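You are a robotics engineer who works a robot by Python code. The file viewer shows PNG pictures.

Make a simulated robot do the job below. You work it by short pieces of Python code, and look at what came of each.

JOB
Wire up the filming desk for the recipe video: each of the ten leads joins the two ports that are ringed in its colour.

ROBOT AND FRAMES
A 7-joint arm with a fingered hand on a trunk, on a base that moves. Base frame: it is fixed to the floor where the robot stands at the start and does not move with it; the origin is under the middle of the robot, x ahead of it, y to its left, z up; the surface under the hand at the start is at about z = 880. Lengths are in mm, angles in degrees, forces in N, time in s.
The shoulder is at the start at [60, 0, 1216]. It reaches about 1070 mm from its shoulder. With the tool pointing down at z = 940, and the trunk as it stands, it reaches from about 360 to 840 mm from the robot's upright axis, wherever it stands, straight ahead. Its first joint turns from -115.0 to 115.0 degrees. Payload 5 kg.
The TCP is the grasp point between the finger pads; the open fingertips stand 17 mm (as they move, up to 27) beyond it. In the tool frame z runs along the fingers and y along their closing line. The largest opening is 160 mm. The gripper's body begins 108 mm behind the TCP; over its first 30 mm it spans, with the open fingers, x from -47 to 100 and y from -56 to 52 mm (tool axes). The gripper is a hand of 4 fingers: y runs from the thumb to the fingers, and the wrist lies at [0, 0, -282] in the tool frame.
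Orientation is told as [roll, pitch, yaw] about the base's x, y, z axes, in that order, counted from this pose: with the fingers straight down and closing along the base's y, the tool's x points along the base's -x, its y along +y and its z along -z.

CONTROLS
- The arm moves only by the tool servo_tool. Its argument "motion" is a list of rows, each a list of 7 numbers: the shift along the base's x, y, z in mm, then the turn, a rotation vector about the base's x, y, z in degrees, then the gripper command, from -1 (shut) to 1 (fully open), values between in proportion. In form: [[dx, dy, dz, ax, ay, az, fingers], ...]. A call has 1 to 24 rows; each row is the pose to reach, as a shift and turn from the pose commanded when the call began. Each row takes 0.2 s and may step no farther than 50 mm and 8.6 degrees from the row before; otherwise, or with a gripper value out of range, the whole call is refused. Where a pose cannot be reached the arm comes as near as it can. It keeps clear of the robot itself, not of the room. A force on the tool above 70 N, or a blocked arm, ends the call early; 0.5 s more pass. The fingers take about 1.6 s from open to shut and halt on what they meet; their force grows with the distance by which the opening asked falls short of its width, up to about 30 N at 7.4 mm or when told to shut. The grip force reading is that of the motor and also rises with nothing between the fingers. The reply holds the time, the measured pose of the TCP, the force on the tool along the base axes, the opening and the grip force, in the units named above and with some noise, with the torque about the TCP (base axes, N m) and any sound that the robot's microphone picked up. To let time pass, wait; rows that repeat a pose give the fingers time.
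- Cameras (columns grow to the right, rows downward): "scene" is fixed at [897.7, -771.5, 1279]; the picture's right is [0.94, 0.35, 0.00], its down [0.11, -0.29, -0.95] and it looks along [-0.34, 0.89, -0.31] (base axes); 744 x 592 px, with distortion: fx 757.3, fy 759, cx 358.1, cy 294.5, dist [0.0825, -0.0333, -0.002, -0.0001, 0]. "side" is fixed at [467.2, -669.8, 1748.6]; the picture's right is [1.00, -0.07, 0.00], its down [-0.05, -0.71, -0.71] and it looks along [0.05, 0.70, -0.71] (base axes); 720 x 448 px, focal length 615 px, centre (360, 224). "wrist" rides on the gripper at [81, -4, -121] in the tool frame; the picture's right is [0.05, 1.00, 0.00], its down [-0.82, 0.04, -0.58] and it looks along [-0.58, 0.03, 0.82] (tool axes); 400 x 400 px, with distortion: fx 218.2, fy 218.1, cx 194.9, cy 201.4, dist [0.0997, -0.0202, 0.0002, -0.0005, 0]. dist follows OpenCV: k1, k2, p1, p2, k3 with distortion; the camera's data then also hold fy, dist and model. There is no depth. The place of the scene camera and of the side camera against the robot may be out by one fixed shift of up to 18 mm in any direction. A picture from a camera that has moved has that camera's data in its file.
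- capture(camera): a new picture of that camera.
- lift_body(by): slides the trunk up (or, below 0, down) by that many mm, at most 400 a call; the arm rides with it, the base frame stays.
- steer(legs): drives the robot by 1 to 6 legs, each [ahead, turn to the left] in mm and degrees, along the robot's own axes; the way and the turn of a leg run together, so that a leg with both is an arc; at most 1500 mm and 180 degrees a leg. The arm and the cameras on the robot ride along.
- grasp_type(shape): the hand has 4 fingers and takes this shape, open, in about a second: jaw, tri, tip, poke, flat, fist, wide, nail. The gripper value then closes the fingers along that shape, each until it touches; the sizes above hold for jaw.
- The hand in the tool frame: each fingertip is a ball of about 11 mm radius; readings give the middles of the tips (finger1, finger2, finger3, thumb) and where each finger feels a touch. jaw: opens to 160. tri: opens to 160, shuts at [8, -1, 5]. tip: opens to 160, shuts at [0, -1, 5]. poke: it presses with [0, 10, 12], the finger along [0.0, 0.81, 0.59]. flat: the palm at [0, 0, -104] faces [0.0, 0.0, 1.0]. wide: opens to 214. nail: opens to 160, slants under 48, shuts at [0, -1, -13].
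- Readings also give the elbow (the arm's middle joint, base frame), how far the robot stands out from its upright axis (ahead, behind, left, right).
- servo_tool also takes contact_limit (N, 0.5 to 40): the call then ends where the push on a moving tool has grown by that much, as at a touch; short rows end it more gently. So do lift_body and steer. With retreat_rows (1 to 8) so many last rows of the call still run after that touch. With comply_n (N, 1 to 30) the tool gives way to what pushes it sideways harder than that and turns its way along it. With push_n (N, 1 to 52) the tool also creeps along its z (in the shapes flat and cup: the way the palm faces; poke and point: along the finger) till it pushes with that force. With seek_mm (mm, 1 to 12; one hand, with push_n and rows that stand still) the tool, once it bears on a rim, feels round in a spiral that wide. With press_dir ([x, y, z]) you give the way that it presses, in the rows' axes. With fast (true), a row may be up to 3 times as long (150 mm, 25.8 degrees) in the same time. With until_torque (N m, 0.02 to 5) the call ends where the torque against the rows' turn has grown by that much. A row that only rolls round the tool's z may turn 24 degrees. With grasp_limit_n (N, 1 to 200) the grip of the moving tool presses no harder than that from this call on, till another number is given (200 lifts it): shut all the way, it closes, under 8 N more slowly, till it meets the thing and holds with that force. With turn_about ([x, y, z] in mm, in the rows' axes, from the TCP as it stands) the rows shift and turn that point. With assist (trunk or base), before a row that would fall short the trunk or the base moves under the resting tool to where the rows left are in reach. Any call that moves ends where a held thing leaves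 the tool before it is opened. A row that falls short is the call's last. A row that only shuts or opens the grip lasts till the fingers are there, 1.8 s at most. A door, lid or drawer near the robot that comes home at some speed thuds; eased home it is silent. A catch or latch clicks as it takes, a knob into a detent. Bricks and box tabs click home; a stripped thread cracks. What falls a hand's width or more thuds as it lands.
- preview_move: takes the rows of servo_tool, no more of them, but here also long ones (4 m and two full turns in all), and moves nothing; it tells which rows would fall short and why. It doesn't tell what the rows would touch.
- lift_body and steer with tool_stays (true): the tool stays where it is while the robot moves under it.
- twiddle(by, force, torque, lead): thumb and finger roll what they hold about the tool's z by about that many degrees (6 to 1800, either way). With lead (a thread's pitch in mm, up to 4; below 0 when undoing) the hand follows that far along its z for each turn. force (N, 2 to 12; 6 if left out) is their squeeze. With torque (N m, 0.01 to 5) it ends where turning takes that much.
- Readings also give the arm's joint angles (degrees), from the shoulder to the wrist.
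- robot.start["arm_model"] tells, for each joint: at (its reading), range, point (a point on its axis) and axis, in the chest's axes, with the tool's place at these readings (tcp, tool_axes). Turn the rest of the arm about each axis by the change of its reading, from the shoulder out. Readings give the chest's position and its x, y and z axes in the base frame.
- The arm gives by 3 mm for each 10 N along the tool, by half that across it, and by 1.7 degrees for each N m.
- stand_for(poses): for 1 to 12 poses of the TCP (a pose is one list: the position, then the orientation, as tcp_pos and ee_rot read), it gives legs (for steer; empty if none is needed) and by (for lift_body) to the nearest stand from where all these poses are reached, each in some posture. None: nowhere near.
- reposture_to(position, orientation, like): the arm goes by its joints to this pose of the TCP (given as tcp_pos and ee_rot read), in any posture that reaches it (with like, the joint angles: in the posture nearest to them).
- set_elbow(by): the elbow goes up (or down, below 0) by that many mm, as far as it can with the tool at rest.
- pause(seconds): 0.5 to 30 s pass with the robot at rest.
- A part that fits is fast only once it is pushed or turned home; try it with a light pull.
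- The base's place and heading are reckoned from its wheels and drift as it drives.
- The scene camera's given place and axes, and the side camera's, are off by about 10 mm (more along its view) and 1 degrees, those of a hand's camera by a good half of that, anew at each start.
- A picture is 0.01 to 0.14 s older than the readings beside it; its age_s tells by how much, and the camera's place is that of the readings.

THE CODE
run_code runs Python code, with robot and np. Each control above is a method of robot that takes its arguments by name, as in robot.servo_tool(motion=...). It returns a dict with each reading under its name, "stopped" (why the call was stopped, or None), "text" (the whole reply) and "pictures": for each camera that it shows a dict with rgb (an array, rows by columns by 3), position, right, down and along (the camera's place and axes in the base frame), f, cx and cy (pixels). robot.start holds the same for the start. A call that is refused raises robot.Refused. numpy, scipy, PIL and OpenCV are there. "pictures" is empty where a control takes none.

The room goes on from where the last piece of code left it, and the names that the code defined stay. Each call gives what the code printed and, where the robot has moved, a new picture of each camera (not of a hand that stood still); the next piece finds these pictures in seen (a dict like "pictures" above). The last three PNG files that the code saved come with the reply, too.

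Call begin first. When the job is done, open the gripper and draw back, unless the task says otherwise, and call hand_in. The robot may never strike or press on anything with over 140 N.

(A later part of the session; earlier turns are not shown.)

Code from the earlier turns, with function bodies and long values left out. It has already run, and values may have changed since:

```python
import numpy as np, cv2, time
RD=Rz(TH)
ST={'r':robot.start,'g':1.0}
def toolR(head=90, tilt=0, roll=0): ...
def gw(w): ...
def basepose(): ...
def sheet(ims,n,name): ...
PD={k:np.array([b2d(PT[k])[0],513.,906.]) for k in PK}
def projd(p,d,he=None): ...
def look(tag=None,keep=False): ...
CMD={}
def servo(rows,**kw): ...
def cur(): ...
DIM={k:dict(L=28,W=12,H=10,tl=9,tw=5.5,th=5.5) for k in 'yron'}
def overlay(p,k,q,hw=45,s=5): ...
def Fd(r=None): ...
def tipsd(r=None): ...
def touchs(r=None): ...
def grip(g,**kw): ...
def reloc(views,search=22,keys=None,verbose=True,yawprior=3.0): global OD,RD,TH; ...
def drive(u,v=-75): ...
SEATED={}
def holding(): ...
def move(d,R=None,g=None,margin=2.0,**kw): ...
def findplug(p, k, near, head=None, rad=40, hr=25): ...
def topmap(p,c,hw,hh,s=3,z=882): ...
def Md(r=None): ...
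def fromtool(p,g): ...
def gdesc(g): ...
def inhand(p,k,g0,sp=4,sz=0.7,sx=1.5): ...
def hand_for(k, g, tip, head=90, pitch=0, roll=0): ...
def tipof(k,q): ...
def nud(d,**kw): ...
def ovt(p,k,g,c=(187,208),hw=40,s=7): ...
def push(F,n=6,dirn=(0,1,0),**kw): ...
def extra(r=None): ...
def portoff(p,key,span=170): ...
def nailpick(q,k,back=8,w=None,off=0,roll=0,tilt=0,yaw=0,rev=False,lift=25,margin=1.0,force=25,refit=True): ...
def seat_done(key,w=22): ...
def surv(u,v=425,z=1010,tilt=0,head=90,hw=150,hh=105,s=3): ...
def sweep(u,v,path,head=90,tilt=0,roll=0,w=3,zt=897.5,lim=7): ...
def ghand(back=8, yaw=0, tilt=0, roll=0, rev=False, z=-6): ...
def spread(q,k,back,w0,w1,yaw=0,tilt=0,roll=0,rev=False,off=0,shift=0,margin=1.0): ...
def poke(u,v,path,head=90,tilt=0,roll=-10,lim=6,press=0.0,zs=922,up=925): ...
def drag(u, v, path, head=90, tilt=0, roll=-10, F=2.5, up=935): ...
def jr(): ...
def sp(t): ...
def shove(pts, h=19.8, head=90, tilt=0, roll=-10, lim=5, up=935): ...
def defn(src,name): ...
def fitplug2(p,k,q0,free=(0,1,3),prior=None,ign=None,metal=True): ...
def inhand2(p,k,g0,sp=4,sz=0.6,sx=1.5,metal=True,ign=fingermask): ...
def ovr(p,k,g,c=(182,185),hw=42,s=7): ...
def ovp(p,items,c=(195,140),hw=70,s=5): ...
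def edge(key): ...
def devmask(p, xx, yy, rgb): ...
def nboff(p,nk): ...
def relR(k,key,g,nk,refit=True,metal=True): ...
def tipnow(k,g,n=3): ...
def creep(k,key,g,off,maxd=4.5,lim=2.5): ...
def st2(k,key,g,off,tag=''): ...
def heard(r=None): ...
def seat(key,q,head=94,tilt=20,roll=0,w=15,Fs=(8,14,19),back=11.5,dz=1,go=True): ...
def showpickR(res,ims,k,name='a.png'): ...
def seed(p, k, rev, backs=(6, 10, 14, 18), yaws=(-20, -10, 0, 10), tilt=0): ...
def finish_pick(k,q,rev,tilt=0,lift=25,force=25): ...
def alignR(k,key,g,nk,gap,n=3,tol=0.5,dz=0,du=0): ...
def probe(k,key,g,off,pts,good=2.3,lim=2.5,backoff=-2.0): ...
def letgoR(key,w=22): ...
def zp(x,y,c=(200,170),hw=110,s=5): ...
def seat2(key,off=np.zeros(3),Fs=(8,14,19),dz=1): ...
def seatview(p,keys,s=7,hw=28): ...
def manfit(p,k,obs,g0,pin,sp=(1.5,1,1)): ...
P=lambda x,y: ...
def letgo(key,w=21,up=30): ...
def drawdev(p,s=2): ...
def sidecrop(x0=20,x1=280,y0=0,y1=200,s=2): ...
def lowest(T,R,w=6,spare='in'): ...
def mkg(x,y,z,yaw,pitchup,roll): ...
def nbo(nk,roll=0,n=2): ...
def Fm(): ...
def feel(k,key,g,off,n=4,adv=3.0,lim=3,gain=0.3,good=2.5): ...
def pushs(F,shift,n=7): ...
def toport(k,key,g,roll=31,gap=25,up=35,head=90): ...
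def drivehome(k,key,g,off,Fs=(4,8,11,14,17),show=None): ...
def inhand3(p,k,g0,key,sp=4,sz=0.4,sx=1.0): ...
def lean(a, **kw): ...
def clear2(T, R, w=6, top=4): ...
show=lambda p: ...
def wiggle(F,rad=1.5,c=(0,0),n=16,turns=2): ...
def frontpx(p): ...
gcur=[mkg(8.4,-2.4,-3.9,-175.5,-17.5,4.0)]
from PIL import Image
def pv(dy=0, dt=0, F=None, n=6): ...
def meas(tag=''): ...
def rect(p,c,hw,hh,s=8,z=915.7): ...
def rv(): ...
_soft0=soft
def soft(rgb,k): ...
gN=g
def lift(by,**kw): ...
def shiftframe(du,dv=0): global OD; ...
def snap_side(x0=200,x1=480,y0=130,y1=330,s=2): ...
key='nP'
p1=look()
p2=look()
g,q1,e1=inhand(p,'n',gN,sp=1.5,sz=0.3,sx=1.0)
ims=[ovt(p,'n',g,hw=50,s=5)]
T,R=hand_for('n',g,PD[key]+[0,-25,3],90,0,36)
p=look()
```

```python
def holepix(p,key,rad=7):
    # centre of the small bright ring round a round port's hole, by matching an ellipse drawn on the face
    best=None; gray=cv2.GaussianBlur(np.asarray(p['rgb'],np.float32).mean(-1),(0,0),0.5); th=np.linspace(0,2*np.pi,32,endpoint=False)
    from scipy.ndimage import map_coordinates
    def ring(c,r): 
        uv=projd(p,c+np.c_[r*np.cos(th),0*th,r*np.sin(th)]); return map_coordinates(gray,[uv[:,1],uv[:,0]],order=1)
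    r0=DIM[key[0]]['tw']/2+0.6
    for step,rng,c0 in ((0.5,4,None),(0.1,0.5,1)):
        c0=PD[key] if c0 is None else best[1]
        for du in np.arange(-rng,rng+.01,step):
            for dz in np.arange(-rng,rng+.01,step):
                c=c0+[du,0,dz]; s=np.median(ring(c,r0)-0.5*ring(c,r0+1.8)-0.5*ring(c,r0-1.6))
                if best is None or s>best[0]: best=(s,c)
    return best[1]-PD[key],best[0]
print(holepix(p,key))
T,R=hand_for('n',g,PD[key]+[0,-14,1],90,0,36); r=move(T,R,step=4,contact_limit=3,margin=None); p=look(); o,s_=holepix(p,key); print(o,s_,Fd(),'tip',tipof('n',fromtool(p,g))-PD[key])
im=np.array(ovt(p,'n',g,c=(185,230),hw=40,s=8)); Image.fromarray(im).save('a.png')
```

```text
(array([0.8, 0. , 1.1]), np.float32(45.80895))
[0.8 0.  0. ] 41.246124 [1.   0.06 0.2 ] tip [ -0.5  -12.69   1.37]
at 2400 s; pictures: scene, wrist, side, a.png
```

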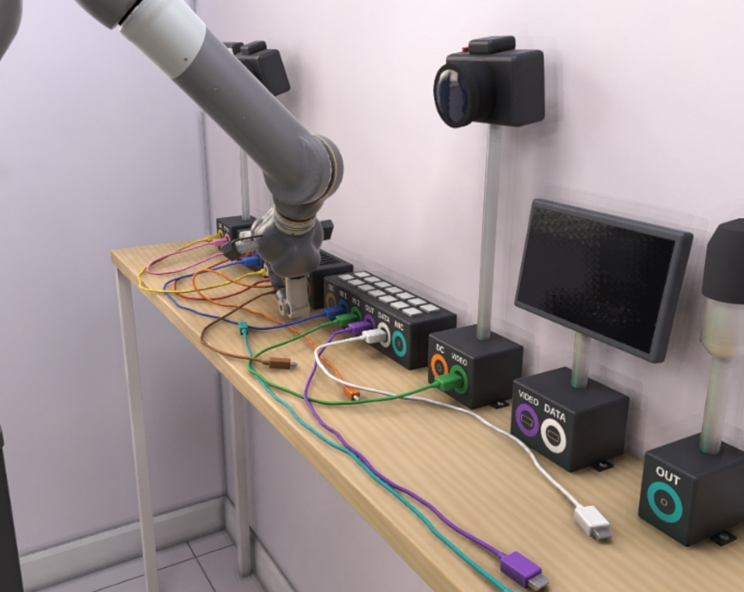

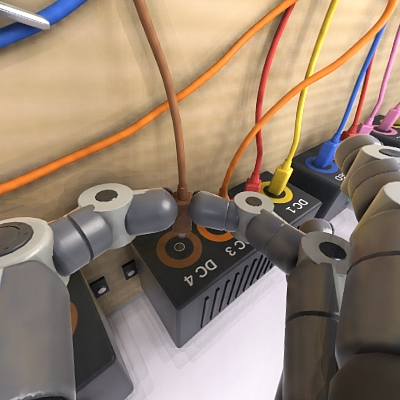

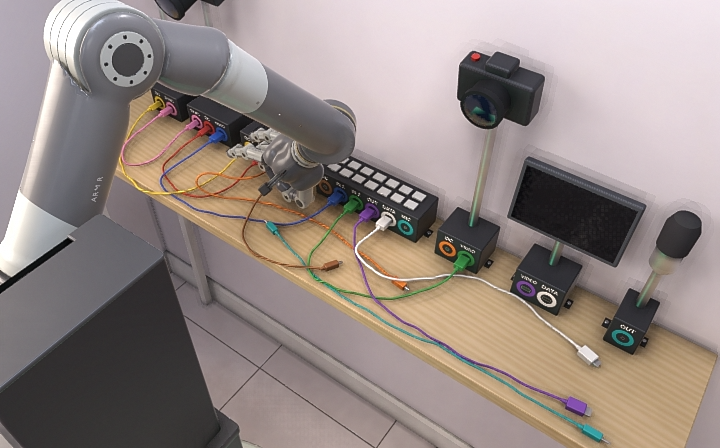

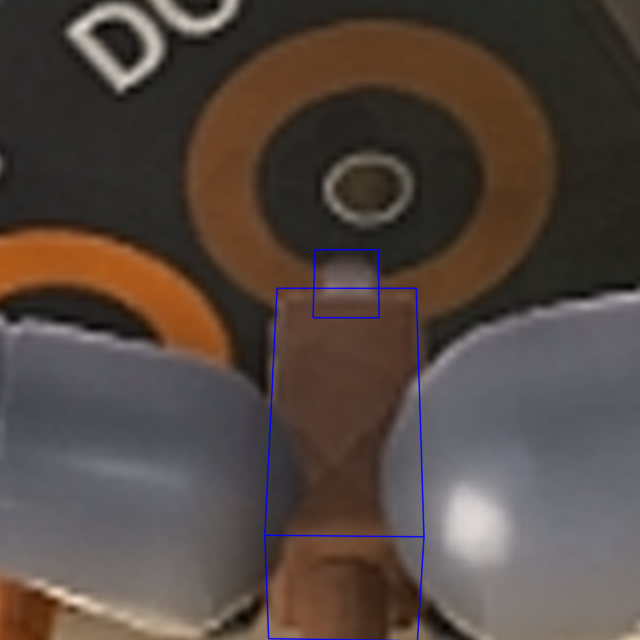

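```python
k='n'; off=np.array([0.8,0,0.2]); grip(-1,grasp_limit_n=24)
t=tipnow(k,g,1)-PD[key]-off; nud([-t[0],-5-t[1],-t[2]],step=2); p=look(); print(holepix(p,key),tipnow(k,g,1)-PD[key],Fd()); ims=[ovt(p,'n',g,c=(185,230),hw=30,s=8)]
zt=(RD.T@CMD['R'])[:,2]; a=-np.array([zt[0],zt[2]]); a/=np.linalg.norm(a); print(a)
t=probe(k,key,g,off,[a*s for s in (0,1.5,-1.5)],good=1.5,lim=2.5); print(t)
ims.append(ovt(look(),'n',g,c=(185,230),hw=30,s=8)); sheet(ims,2,'a.png'); print(tipsd())
```

```text
(array([0.4, 0. , 0.6]), np.float32(34.40242)) [ 1.73 -5.49  0.2 ] [-1.    0.72  0.  ]
[0.62 0.79]
  creep -> [-0.57  3.43  0.31] stopped F [-1.24 -0.39 -0.3 ] M [0.02 0.02 0.04] [1, 3] 23.9
[-0.57  3.43  0.31]
[[ -4.76 457.31 959.08]
 [ 73.36 484.85 923.72]
 [ -0.31 516.65 963.88]
 [ 98.67 483.46 907.91]]
at 2406 s; pictures: scene, wrist, side, a.png
```

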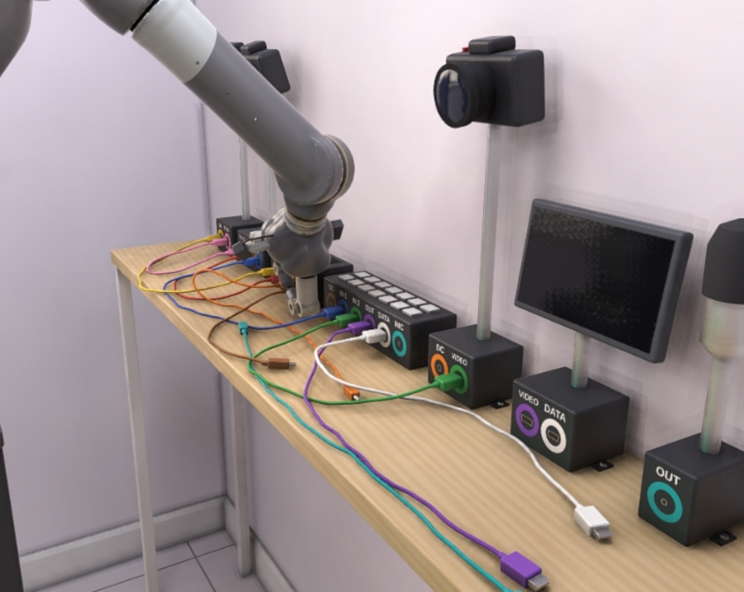

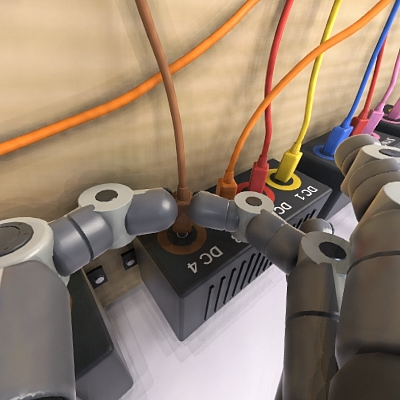

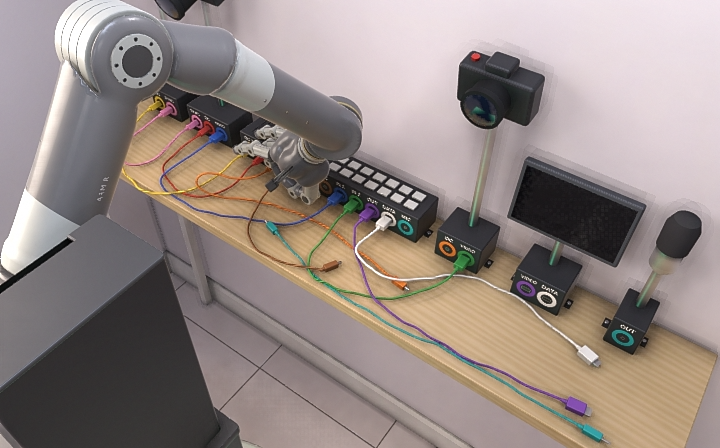

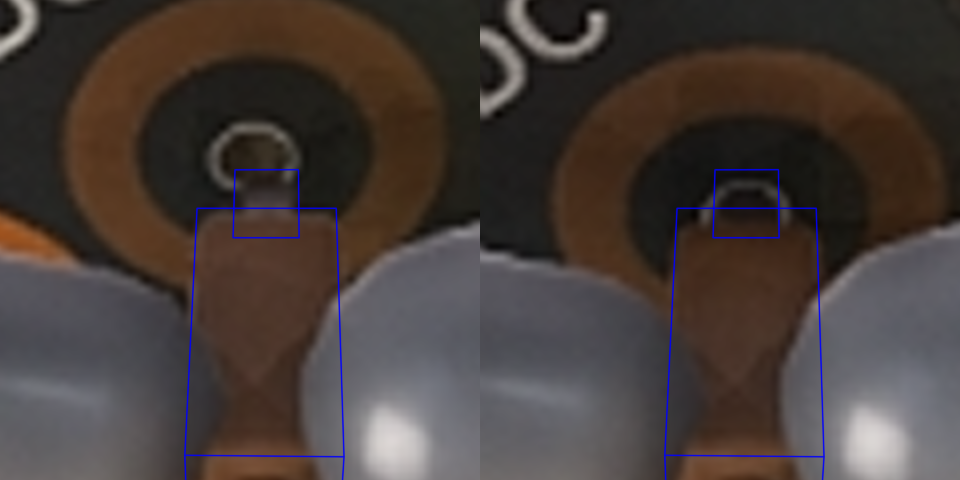

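```python
hh,ims=drivehome(k,key,g,off,Fs=(5,9,12,15,18)); sheet(ims,4,'a.png'); print(hh)
```

```text
5 tip [ 0.37  4.22 -0.14] F [-1.69 -2.34  0.9 ] M [0.02 0.01 0.01] [1, 3] w 5.3 23.9 []
  9 tip [-0.45  6.8   0.25] F [-1.14 -6.86  0.5 ] M [ 0.04  0.01 -0.02] [1, 3] w 5.3 24.0 []
  12 tip [-0.07  8.91  0.03] F [-0.7  -7.53 -0.3 ] M [ 0.05 -0.03 -0.04] [1, 3] w 5.2 23.8 []
  15 tip [-1.17 11.69  0.14] F [  0.54 -13.81  -1.5 ] M [ 0.1  -0.01 -0.15] [1, 3] w 5.2 23.3 ['heard: snap']
True
at 2413 s; pictures: scene, wrist, side, a.png
```

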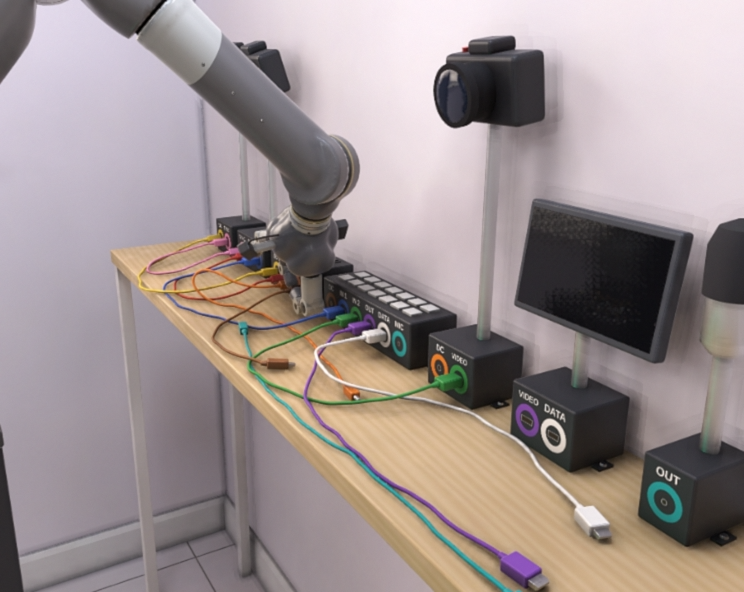

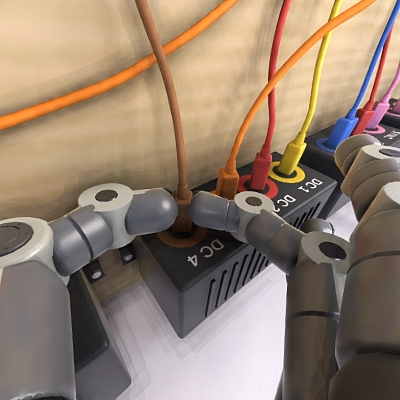

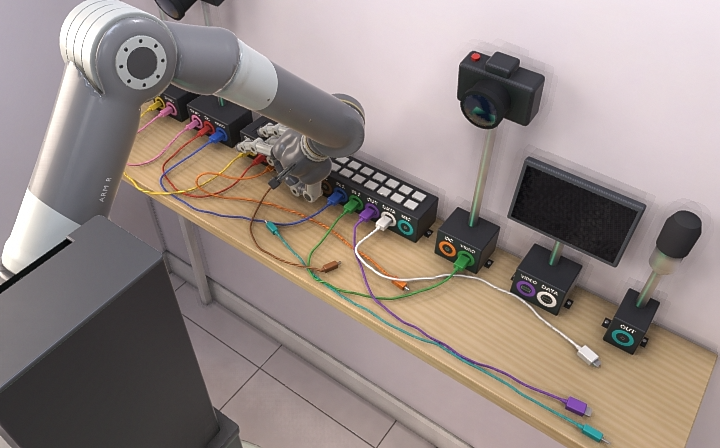

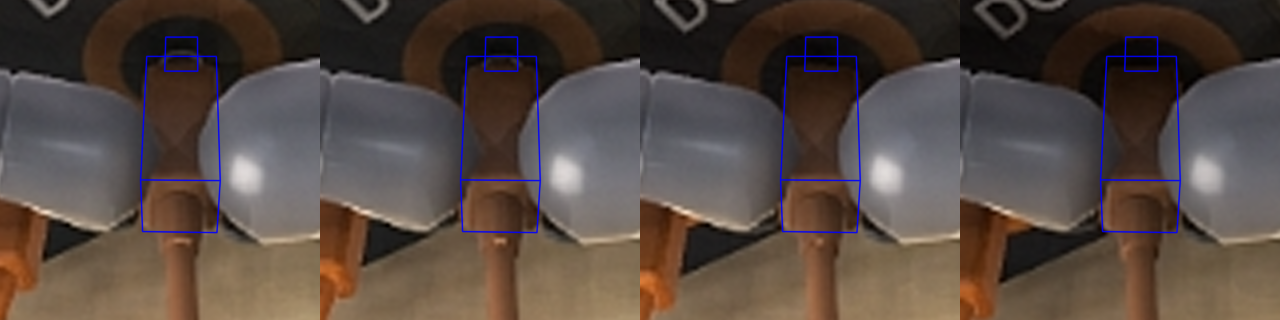

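```python
def letgo2(key,w=18,side=2.5,up=30,pre=True):
    if pre: push(1,n=5); print('eased',Fd())
    yt=CMD['R'][:,1]; w0=ST['r']['grip_width']
    servo([list(yt*side*a)+[0,0,0,gw(w0+2+(w-w0-2)*a)] for a in (0.2,0.5,0.8,1,1)],grasp_limit_n=200); print(touchs(),Fd(),ST['r']['grip_width'],extra())
    z=RD.T@CMD['R'][:,2]; r=nud(-z*10+[0,-1.5,0],step=3); print(Fd(),touchs()); r=nud(-z*(up-10)+[0,-4,0],step=6); print(Fd(),extra(r)); SEATED[key]=1
letgo2(key)
move([110,440,985],toolR(90,5,5)); p=look(); ims=seatview(p,['nP'])
p,im=surv(260,v=400,z=985,hw=150,hh=110); Image.fromarray(im).save('a.png')
q,e,sc=findplug(p,'n',(285,385),45,rad=30,hr=45); print(q,e,sc)
sheet(ims+[overlay(p,'n',q,28,7)],2,'b.png')
```

```text
eased [-0.08 -1.77  0.6 ]
[None, None, None, [-0.2, -9.7, -13.3]] [ 0.48  0.67 -1.5 ] 17.7 []
[-0.27  0.16 -0.1 ] None
[ 0.48  0.67 -0.6 ] []
reloc [-0.06  1.57  0.1 ] ['nS', 'bS', 'vS', 'wS', 'tS'] rms 0.16 base [227.07 -73.18 180.91]
[279.92 351.05 885.7   29.41   0.     0.  ] 0.5825215988664868 0.2588535
at 2423 s; pictures: scene, wrist, side, a.png, b.png
```

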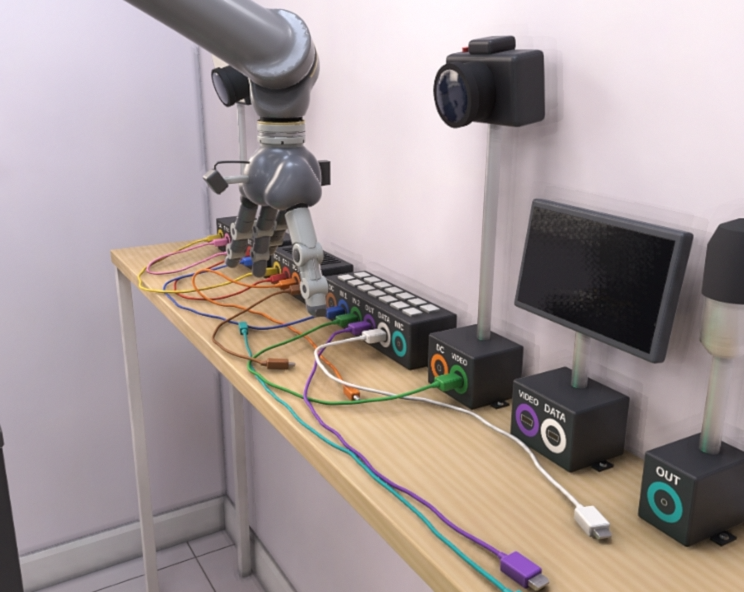

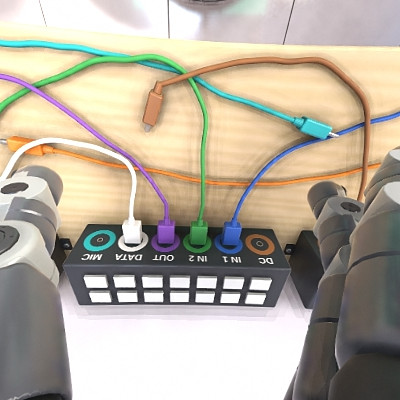

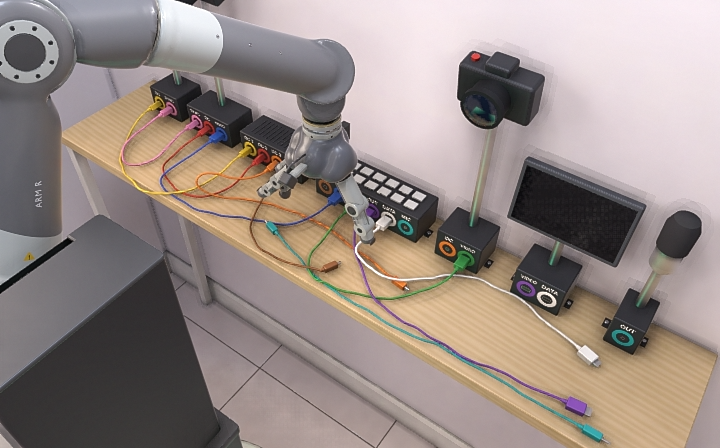

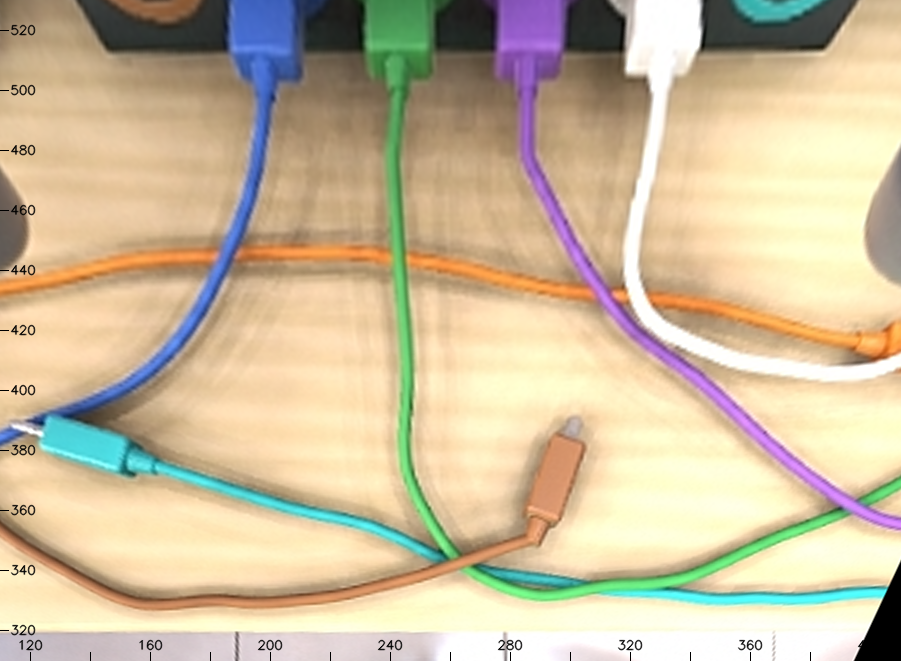

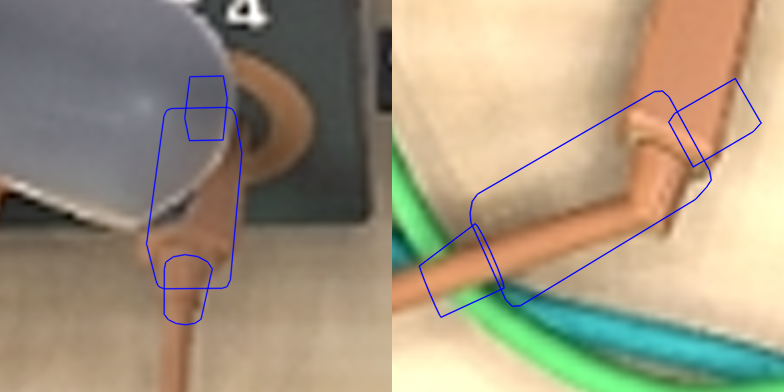

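```python
def soft(rgb,k):
    if k!='n': return _soft0(rgb,k)
    a=np.asarray(rgb,float)+1e-3; gr=a[...,1]/a[...,0]; bg=a[...,2]/a[...,1]
    return np.clip((0.85-gr)/0.07,0,1)*np.clip((1.02-bg)/0.08,0,1)*np.clip((gr-0.45)/0.08,0,1)*np.clip((a[...,0]-30)/15,0,1)
q,e,sc=findplug(p,'n',(295,370),72,rad=12,hr=15); print(q,e,sc); qn=q.copy()
grip(gw(23),grasp_limit_n=200); move([280,385,985],toolR(90,0,0)); drive(340)
move([300,395,985],toolR(90,0,0)); p=look(); reloc(p,search=10); q,e,sc=findplug(p,'n',(295,370),72,rad=12,hr=15); print(q,e,sc); qn=q.copy()
move([295,365,975],toolR(0,0,0)); move([293,362,945],toolR(qn[3]-180,-13,2.5)); print(jr())
res,ims=nailpick(qn,'n',back=9,w=23,off=0,roll=2.5,tilt=-13,yaw=0,rev=True,force=18,lift=25)
showpickR(res,ims,'n')
```

```text
[293.69 369.   885.7   70.11   0.     0.  ] 0.28012262513119934 0.90501535
reloc [0.81 0.75 0.01] ['vS', 'wS', 'tS'] rms 0.03 base [340.89 -77.93 179.3 ]
[293.28 369.03 885.7   67.7    0.     0.  ] 0.24931529219975035 0.9074414
([190.0, -280.0], [33.9, 5.7, -54.0, 128.2, -16.0, 43.5, 106.2])
refit [-1.92  0.53] 2.4 0.34
down [289.71 360.3  879.7 ] F [0.16 1.05 3.1 ] tips [25.95 12.52 12.69 13.25] [None, None, None, -17.3]
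shut 6.4 9.5 [None, [-0.3, 3.7, -12.2], None, [-0.6, -8.7, -13.3]]
on desk: centre(tool) [ 9.87 -2.15 -4.26] yaw -178.0 pitchup -13.1 roll 3.0 0.42
lifted : centre(tool) [10.39 -2.37 -5.61] yaw -178.7 pitchup -17.1 roll 8.9 0.21 w 6.0 [None, [0.1, 3.9, -11.9], None, [-0.5, -7.0, -12.7]]
at 2448 s; pictures: scene, wrist, side, a.png
```

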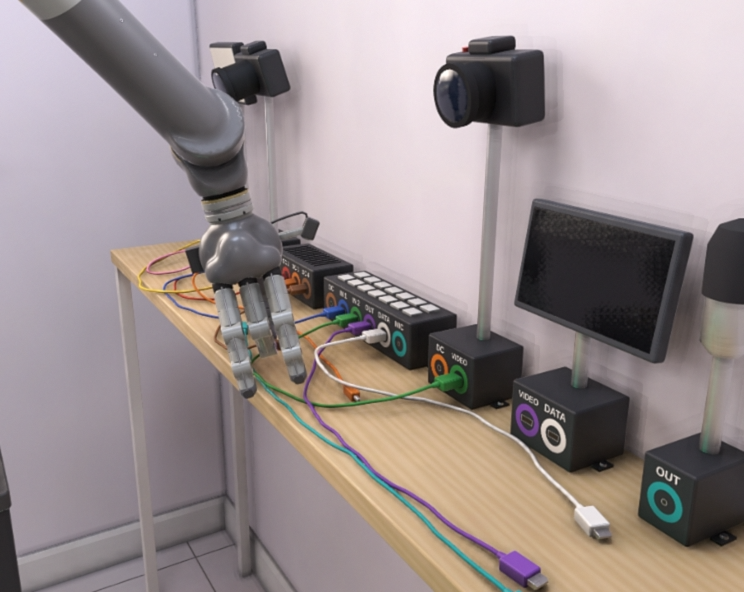

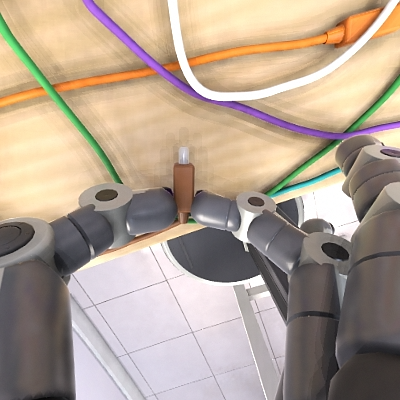

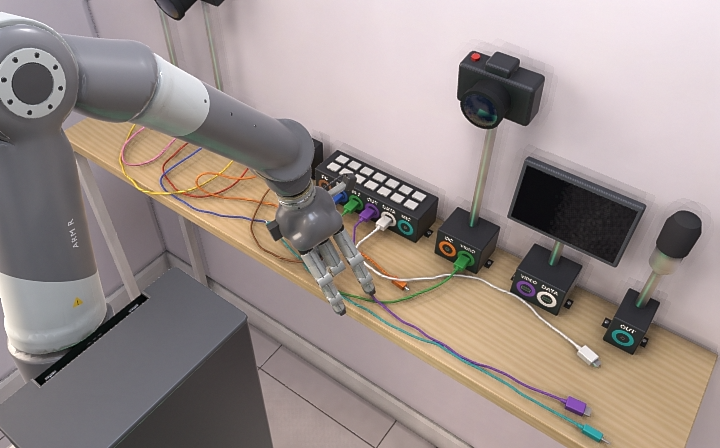

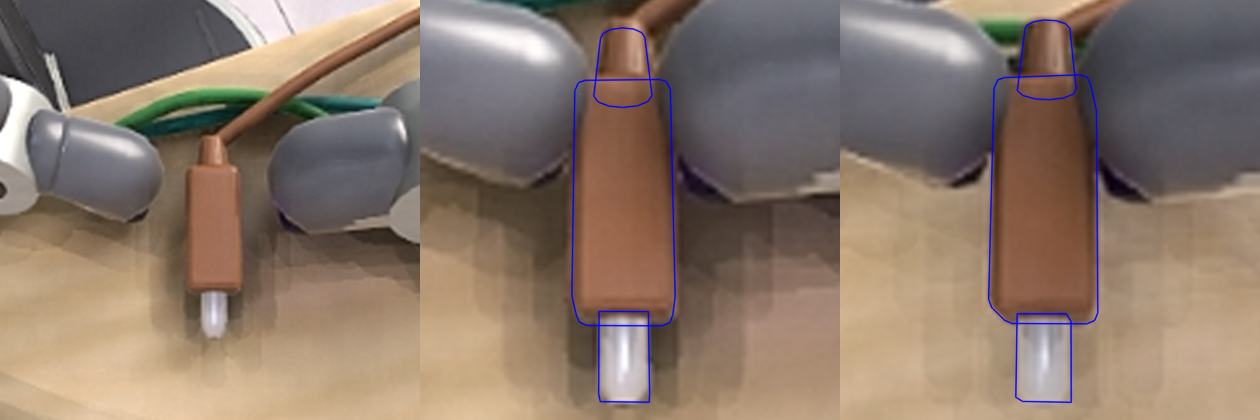

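```python
print(ST['r']['finger_force'],ST['r']['grip_width']); k='n'; key='nS'
nud([0,0,30],step=8); grip(-1,grasp_limit_n=17); print(ST['r']['finger_force'],ST['r']['grip_width'])
move([200,400,950],toolR(-100,-13,2.5),step=12); print(ST['r']['finger_force'],ST['r']['grip_width'])
p=look(); g,qq,e=inhand2(p,k,mkg(10.1,-2.2,-4.3,-178.3,-13.5,3.5),sp=1.0,sz=0.2); print(gdesc(g),e)
ims=[ovr(p,k,g,s=5)]
gy=mkg(g[0][0],g[0][1]-2,g[0][2],-170,-13.5,5)
for roll in (-9,-12,-15,-18):
    T,R=hand_for(k,gy,PD[key]+[0,7.3,0],90,0,roll); print(roll,T.round(1),clear2(T,R,6,top=5))
sheet(ims,1,'a.png')
```

```text
8.4 6.0
7.7 6.0
7.8 6.0
centre(tool) [ 9.88 -2.3  -4.45] yaw -178.3 pitchup -13.3 roll 3.4 0.1766771904317999
-9 [174.2 488.3 903.8] [(0.2, 'finger', 'plugbS'), (0.3, 'f1', 'switch'), (1.2, 'f1', 'plugvS'), (3.5, 'finger', 'srbS'), (7.5, 'f1', 'pluggS')]
-12 [174.5 488.3 904.1] [(0.3, 'f1', 'switch'), (1.3, 'finger', 'plugbS'), (5.2, 'finger', 'srbS'), (6.4, 'f1', 'plugvS'), (9.2, 'f1', 'keys')]
-15 [174.8 488.3 904.3] [(0.3, 'f1', 'switch'), (2.4, 'finger', 'plugbS'), (6.9, 'finger', 'srbS'), (7.6, 'f1', 'keys'), (9.7, 'thumb', 'plugnP')]
-18 [175.1 488.3 904.6] [(0.3, 'f1', 'switch'), (3.6, 'finger', 'plugbS'), (6.1, 'thumb', 'plugnP'), (7.3, 'f1', 'keys'), (8.6, 'finger', 'srbS')]
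at 2452 s; pictures: scene, wrist, side, a.png
```

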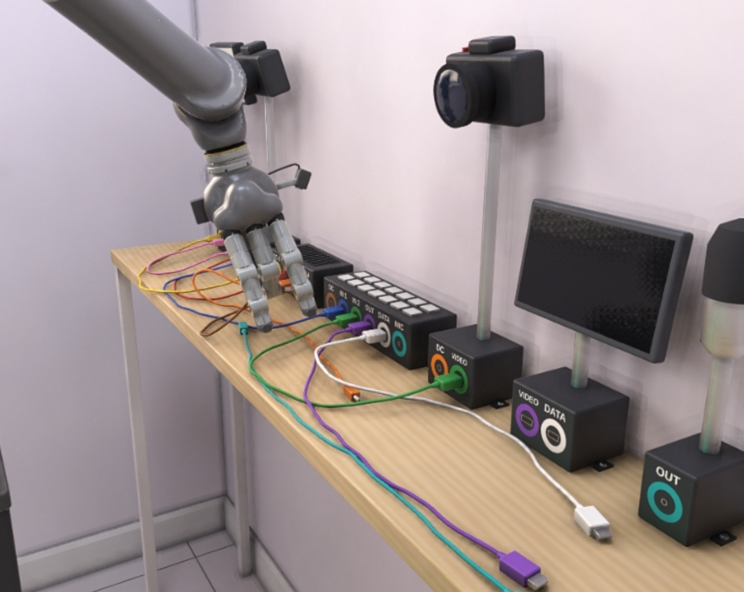

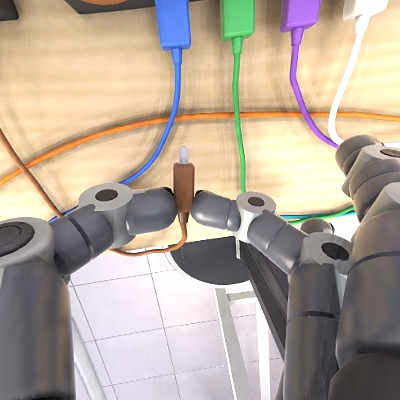

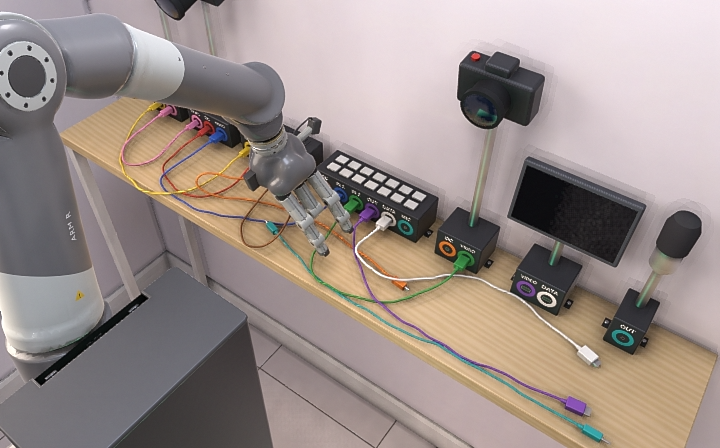

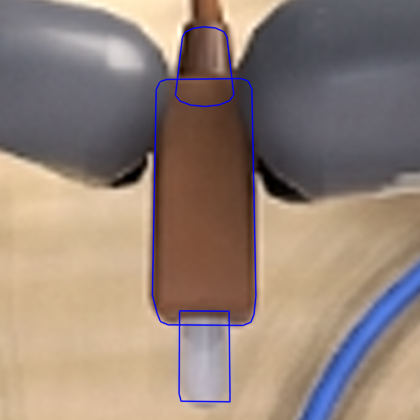

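```python
T,R=hand_for(k,g,PD[key]+[0,-30,14],82.3,0,-15); print(clear2(T,R,6)); move(T,R,step=8,astep=4)
T,R=hand_for(k,g,PD[key]+[0,-12,0.5],82.3,0,-15); print(clear2(T,R,6)); move(T,R,step=4,contact_limit=3,margin=None); print(Fd(),touchs())
o,p=nbo('bS',0); print(portoff(p,key)); g2,qq,e=inhand2(p,k,g,sp=0.5,sz=0.1,ign=devmask); print(gdesc(g2),e)
Image.fromarray(np.array(topmap(p,(190,490),60,30,s=8,z=915.5))).save('a.png')
```

```text
[(29.1, 'f1', 'pluggS'), (30.3, 'f1', 'plugvS'), (30.3, 'f1', 'srgS'), (30.8, 'thumb', 'srnP')]
[(11.5, 'f1', 'pluggS'), (12.2, 'thumb', 'plugnP'), (13.6, 'f1', 'plugvS'), (14.3, 'thumb', 'srnP')]
[ 0.62 -1.05  0.2 ] [None, [-0.9, 4.9, -11.7], None, [0.1, -6.8, -13.0]]
neighbour offset [[-2.4, -0.1, 0.0], [-2.4, -0.1, 0.0]] 0.33
None
centre(tool) [ 9.69 -2.14 -4.49] yaw -178.3 pitchup -13.2 roll 3.2 0.26648658456853164
at 2456 s; pictures: scene, wrist, side, a.png
```

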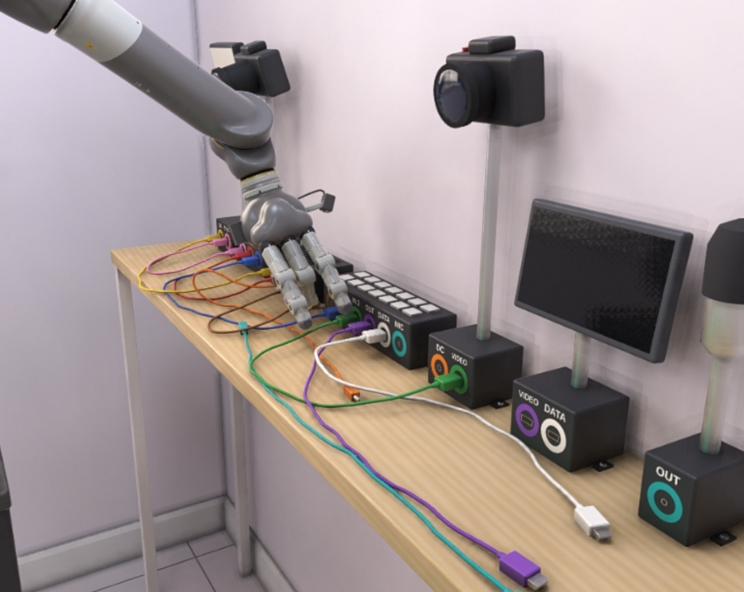

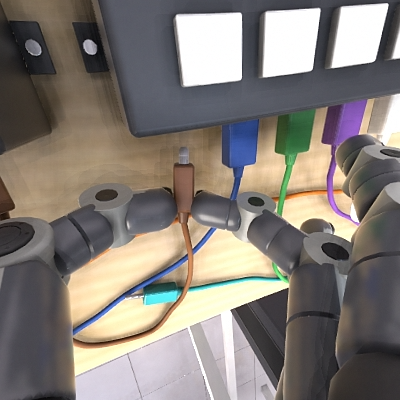

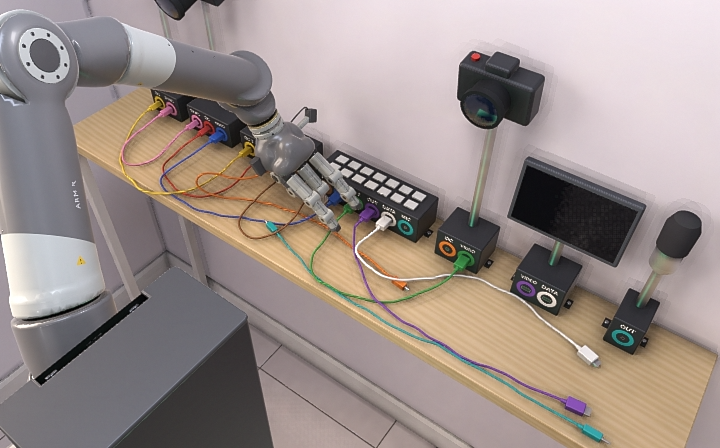

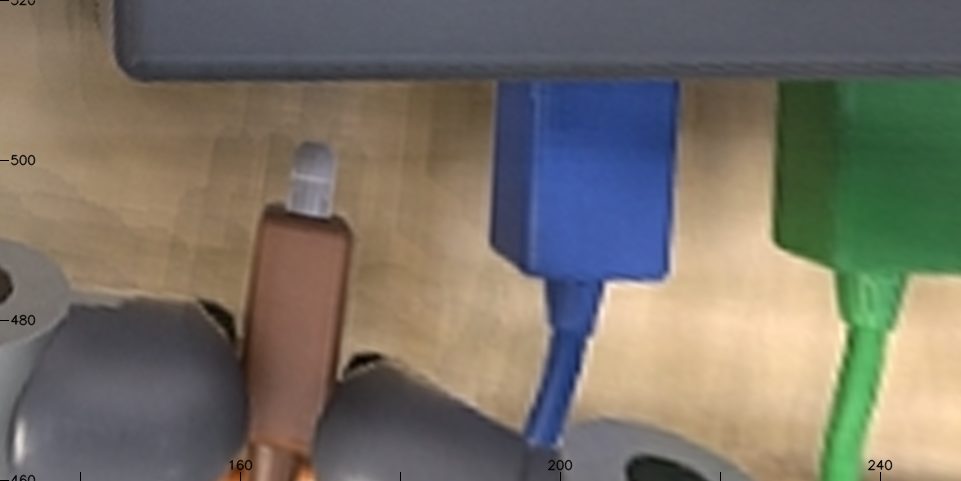

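```python
g=g2; off=np.array([-2.4,0,0.])
t=tipnow(k,g,1)-PD[key]-off; nud([-t[0],-4-t[1],0.6-t[2]],step=2)
t=probe(k,key,g,off,[(0,0.6),(-0.4,2.2),(0.4,-1.0),(1.5,0.6),(-1.5,0.6)],good=1.2,lim=2.5); print(t)
p=look(); Image.fromarray(np.array(topmap(p,(190,490),60,30,s=8,z=915.5))).save('a.png')
```

```text
creep -> [-0.56  2.06  1.14] stopped F [ 0.81 -0.5   0.2 ] M [ 0.04 -0.02 -0.01] [1, 3] 12.0
[-0.56  2.06  1.14]
at 2461 s; pictures: scene, wrist, side, a.png
```

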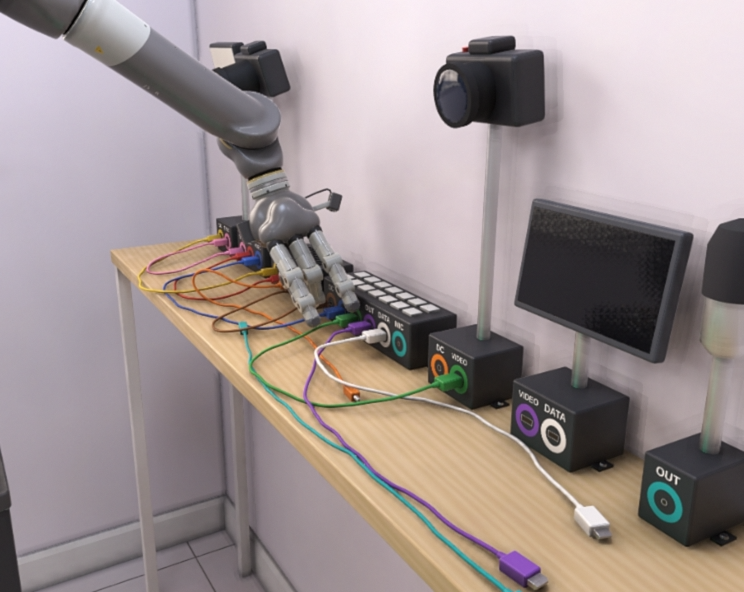

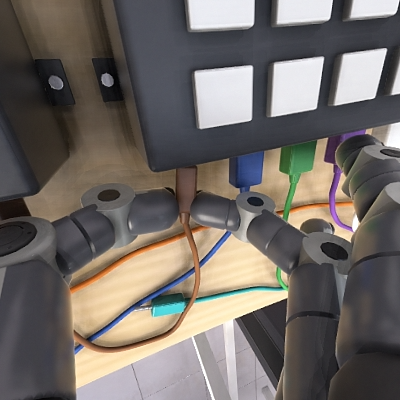

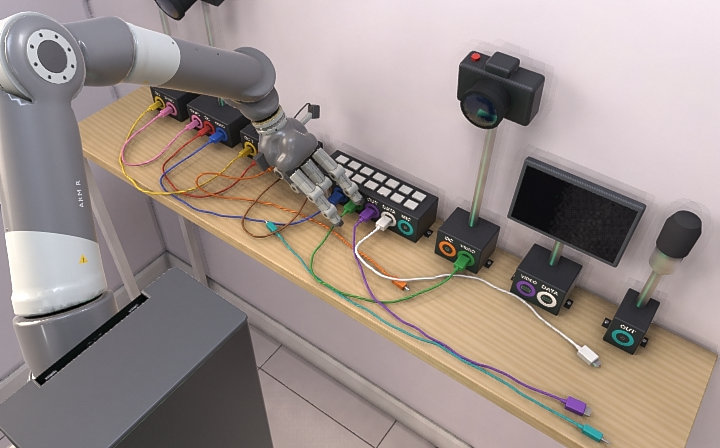

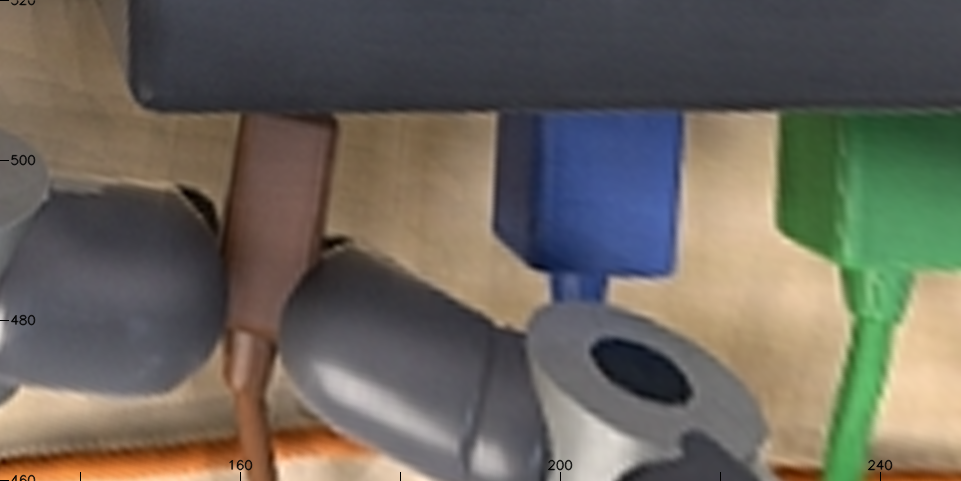

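```python
gcur[0]=g
def meas2(tag=''):
    p=look(); g0=gcur[0]; g2,q,e=inhand2(p,k,g0,sp=0.4,sz=0.1,sx=1.0,ign=devmask,metal=False); t=tipof(k,q)-PD[key]-off; gcur[0]=g2
    print(tag,'tip',t.round(2),'ypr',q[3:].round(1),'|',gdesc(g2),'e %.2f'%e,'F',Fd(),'M',Md(),[i for i,t_ in enumerate(touchs() or []) if t_ is not None],ST['r']['grip_width'],ST['r']['finger_force'],extra())
    return p,t,q
def tm(p): return np.array(topmap(p,(PD[key][0]+12,490),36,22,s=6,z=915.5))
ims=[]; push(3,n=5); p,t,q=meas2('0'); ims.append(tm(p))
for i in range(8):
    f=Fd(); pushs(4,[1.3,0,np.clip(f[2]*0.25,-0.6,0.6)],n=5); p,t,q=meas2('s%d'%i); ims.append(tm(p))
    if t[1]>4.5 or q[3]>88.8 or abs(Fd()[0])>8 or not holding(): break
sheet(ims,3,'a.png'); print(clear2(cur(),CMD['R'],6,top=4))
```

```text
0 tip [1.9  2.34 1.4 ] ypr [ 79.6   0.9 -16.2] | centre(tool) [ 9.98 -0.33 -4.43] yaw 178.7 pitchup -13.3 roll 1.6 e 0.28 F [ 0.89 -2.91  0.6 ] M [ 0.12 -0.   -0.04] [1, 3] 5.1 17.1 []
s0 tip [1.64 2.04 0.87] ypr [ 80.6   0.6 -16.7] | centre(tool) [10.26 -0.58 -4.45] yaw 179.6 pitchup -13.2 roll 1.3 e 0.28 F [-1.01 -3.46  1.8 ] M [ 0.04  0.02 -0.01] [1, 3] 4.9 16.8 []
s1 tip [2.05 2.48 0.95] ypr [ 81.6   0.3 -17. ] | centre(tool) [10.48 -0.9  -4.47] yaw -179.4 pitchup -13.1 roll 1.2 e 0.26 F [-1.6  -2.91 -0.6 ] M [ 0.01 -0.    0.05] [1, 3] 4.8 17.2 []
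s2 tip [2.05 2.8  0.68] ypr [ 82.1   0.3 -17. ] | centre(tool) [10.74 -1.06 -4.49] yaw -179.0 pitchup -13.1 roll 1.3 e 0.27 F [-2.59 -3.75  1.1 ] M [ 0.01 -0.01  0.12] [1, 3] 4.8 17.3 []
s3 tip [1.94 3.5  0.92] ypr [ 82.4   0.1 -17. ] | centre(tool) [10.51 -1.61 -4.52] yaw -178.7 pitchup -13.1 roll 1.4 e 0.24 F [-4.96 -4.83 -0.1 ] M [ 0.03 -0.02  0.12] [1, 3] 4.7 16.8 []
s4 tip [2.12 3.25 0.81] ypr [ 82.4   0.2 -17. ] | centre(tool) [10.28 -1.65 -4.54] yaw -178.7 pitchup -13.0 roll 1.4 e 0.25 F [-3.38 -4.68 -0.1 ] M [ 0.03 -0.03  0.13] [1, 3] 4.5 17.2 []
s5 tip [2.5  2.85 1.32] ypr [ 83.6  -0.  -16.7] | centre(tool) [10.54 -2.27 -4.58] yaw -177.6 pitchup -13.0 roll 2.0 e 0.27 F [-6.3  -4.78  0.6 ] M [ 0.01 -0.02  0.18] [1, 3] 4.5 16.9 []
s6 tip [ 1.61  2.71 -0.03] ypr [ 84.9  -0.5 -15.9] | centre(tool) [10.76 -2.93 -4.65] yaw -176.3 pitchup -12.9 roll 3.0 e 0.29 F [-6.36 -3.78 -0.5 ] M [ 0.03 -0.02  0.16] [1, 3] 4.5 17.6 []
s7 tip [1.99 2.73 0.2 ] ypr [ 87.9  -1.2 -14.4] | centre(tool) [10.85 -3.51 -4.79] yaw -173.2 pitchup -12.6 roll 5.2 e 0.25 F [-5.96 -3.32 -1.  ] M [-0.02 -0.07  0.22] [1, 3] 4.5 16.8 []
[(4.4, 'f1', 'switch'), (6.8, 'finger', 'plugbS'), (9.0, 'finger', 'srbS'), (9.2, 'thumb', 'plugnP')]
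at 2472 s; pictures: scene, wrist, side, a.png
```

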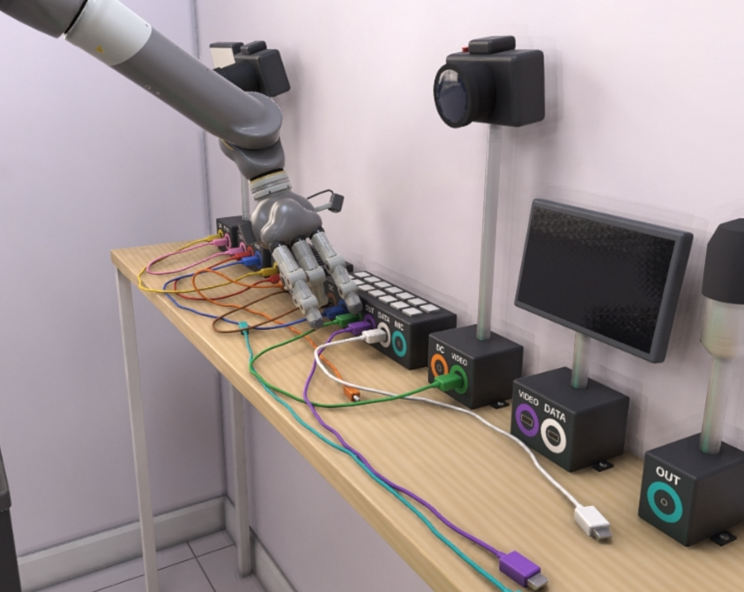

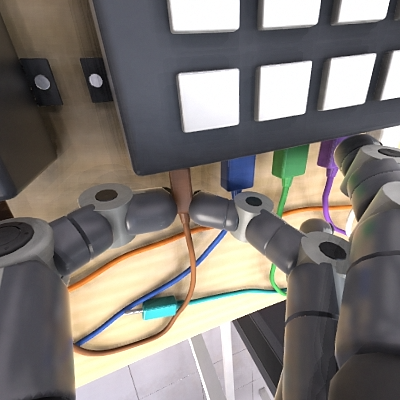

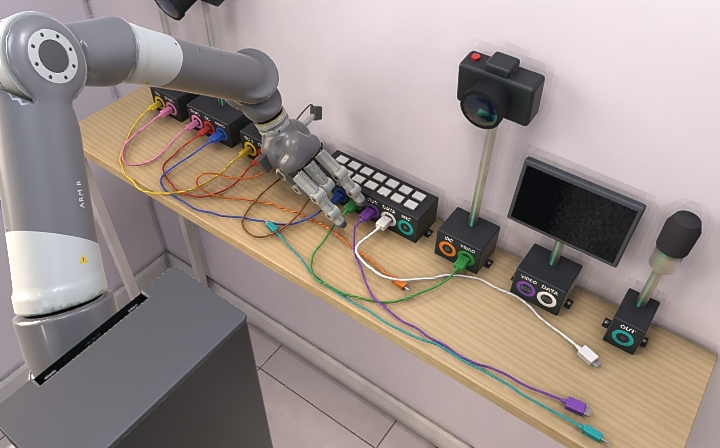

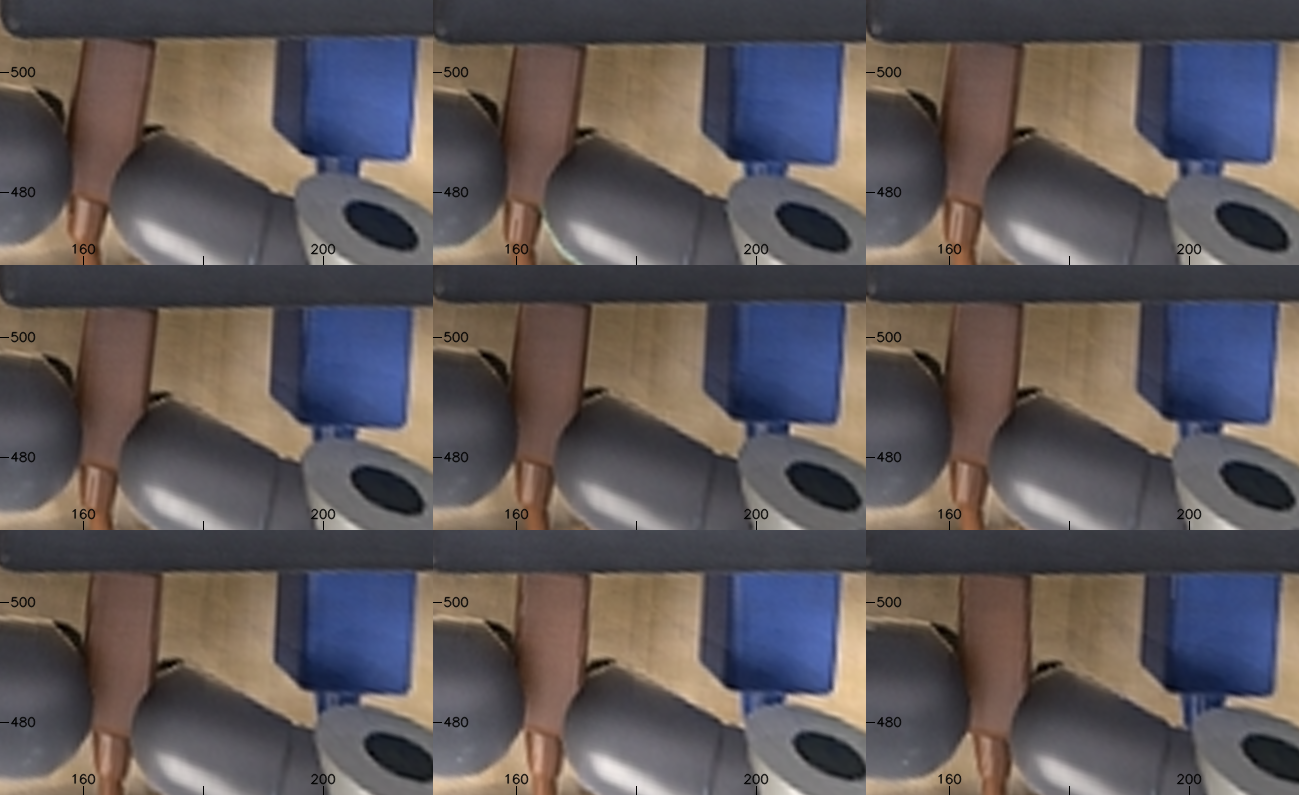

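```python
ims=[]; g=gcur[0]; hh=False
for F in (8,11,14,16):
    f=Fd(); r=pushs(F,[0,0,np.clip(f[2]*0.25,-0.6,0.6)],n=7); hh=heard(r); st2(k,key,g,off,'F%d'%F); ims.append(tm(look()))
    if hh or not holding() or touchs()[0] is not None: break
sheet(ims,2,'a.png'); print(clear2(cur(),CMD['R'],6,top=4))
```

```text
F8 tip [1.17 5.97 0.5 ] F [-6.03 -4.95 -0.8 ] M [-0.02 -0.04  0.18] [1, 3] w 4.5 16.1 []
  F11 tip [ 2.92  6.32 -1.31] F [-5.36 -9.48 -1.3 ] M [ 0.08 -0.05  0.16] [1, 3] w 4.6 17.4 []
  F14 tip [ 2.12  9.52 -0.84] F [ -6.04 -11.62  -1.  ] M [ 0.16 -0.04 -0.14] [0, 1, 3] w 4.6 16.4 []
[(-2.0, 'f1', 'switch'), (3.4, 'finger', 'plugbS'), (5.5, 'f1', 'keys'), (8.2, 'thumb', 'plugnP')]
at 2477 s; pictures: scene, wrist, side, a.png
```

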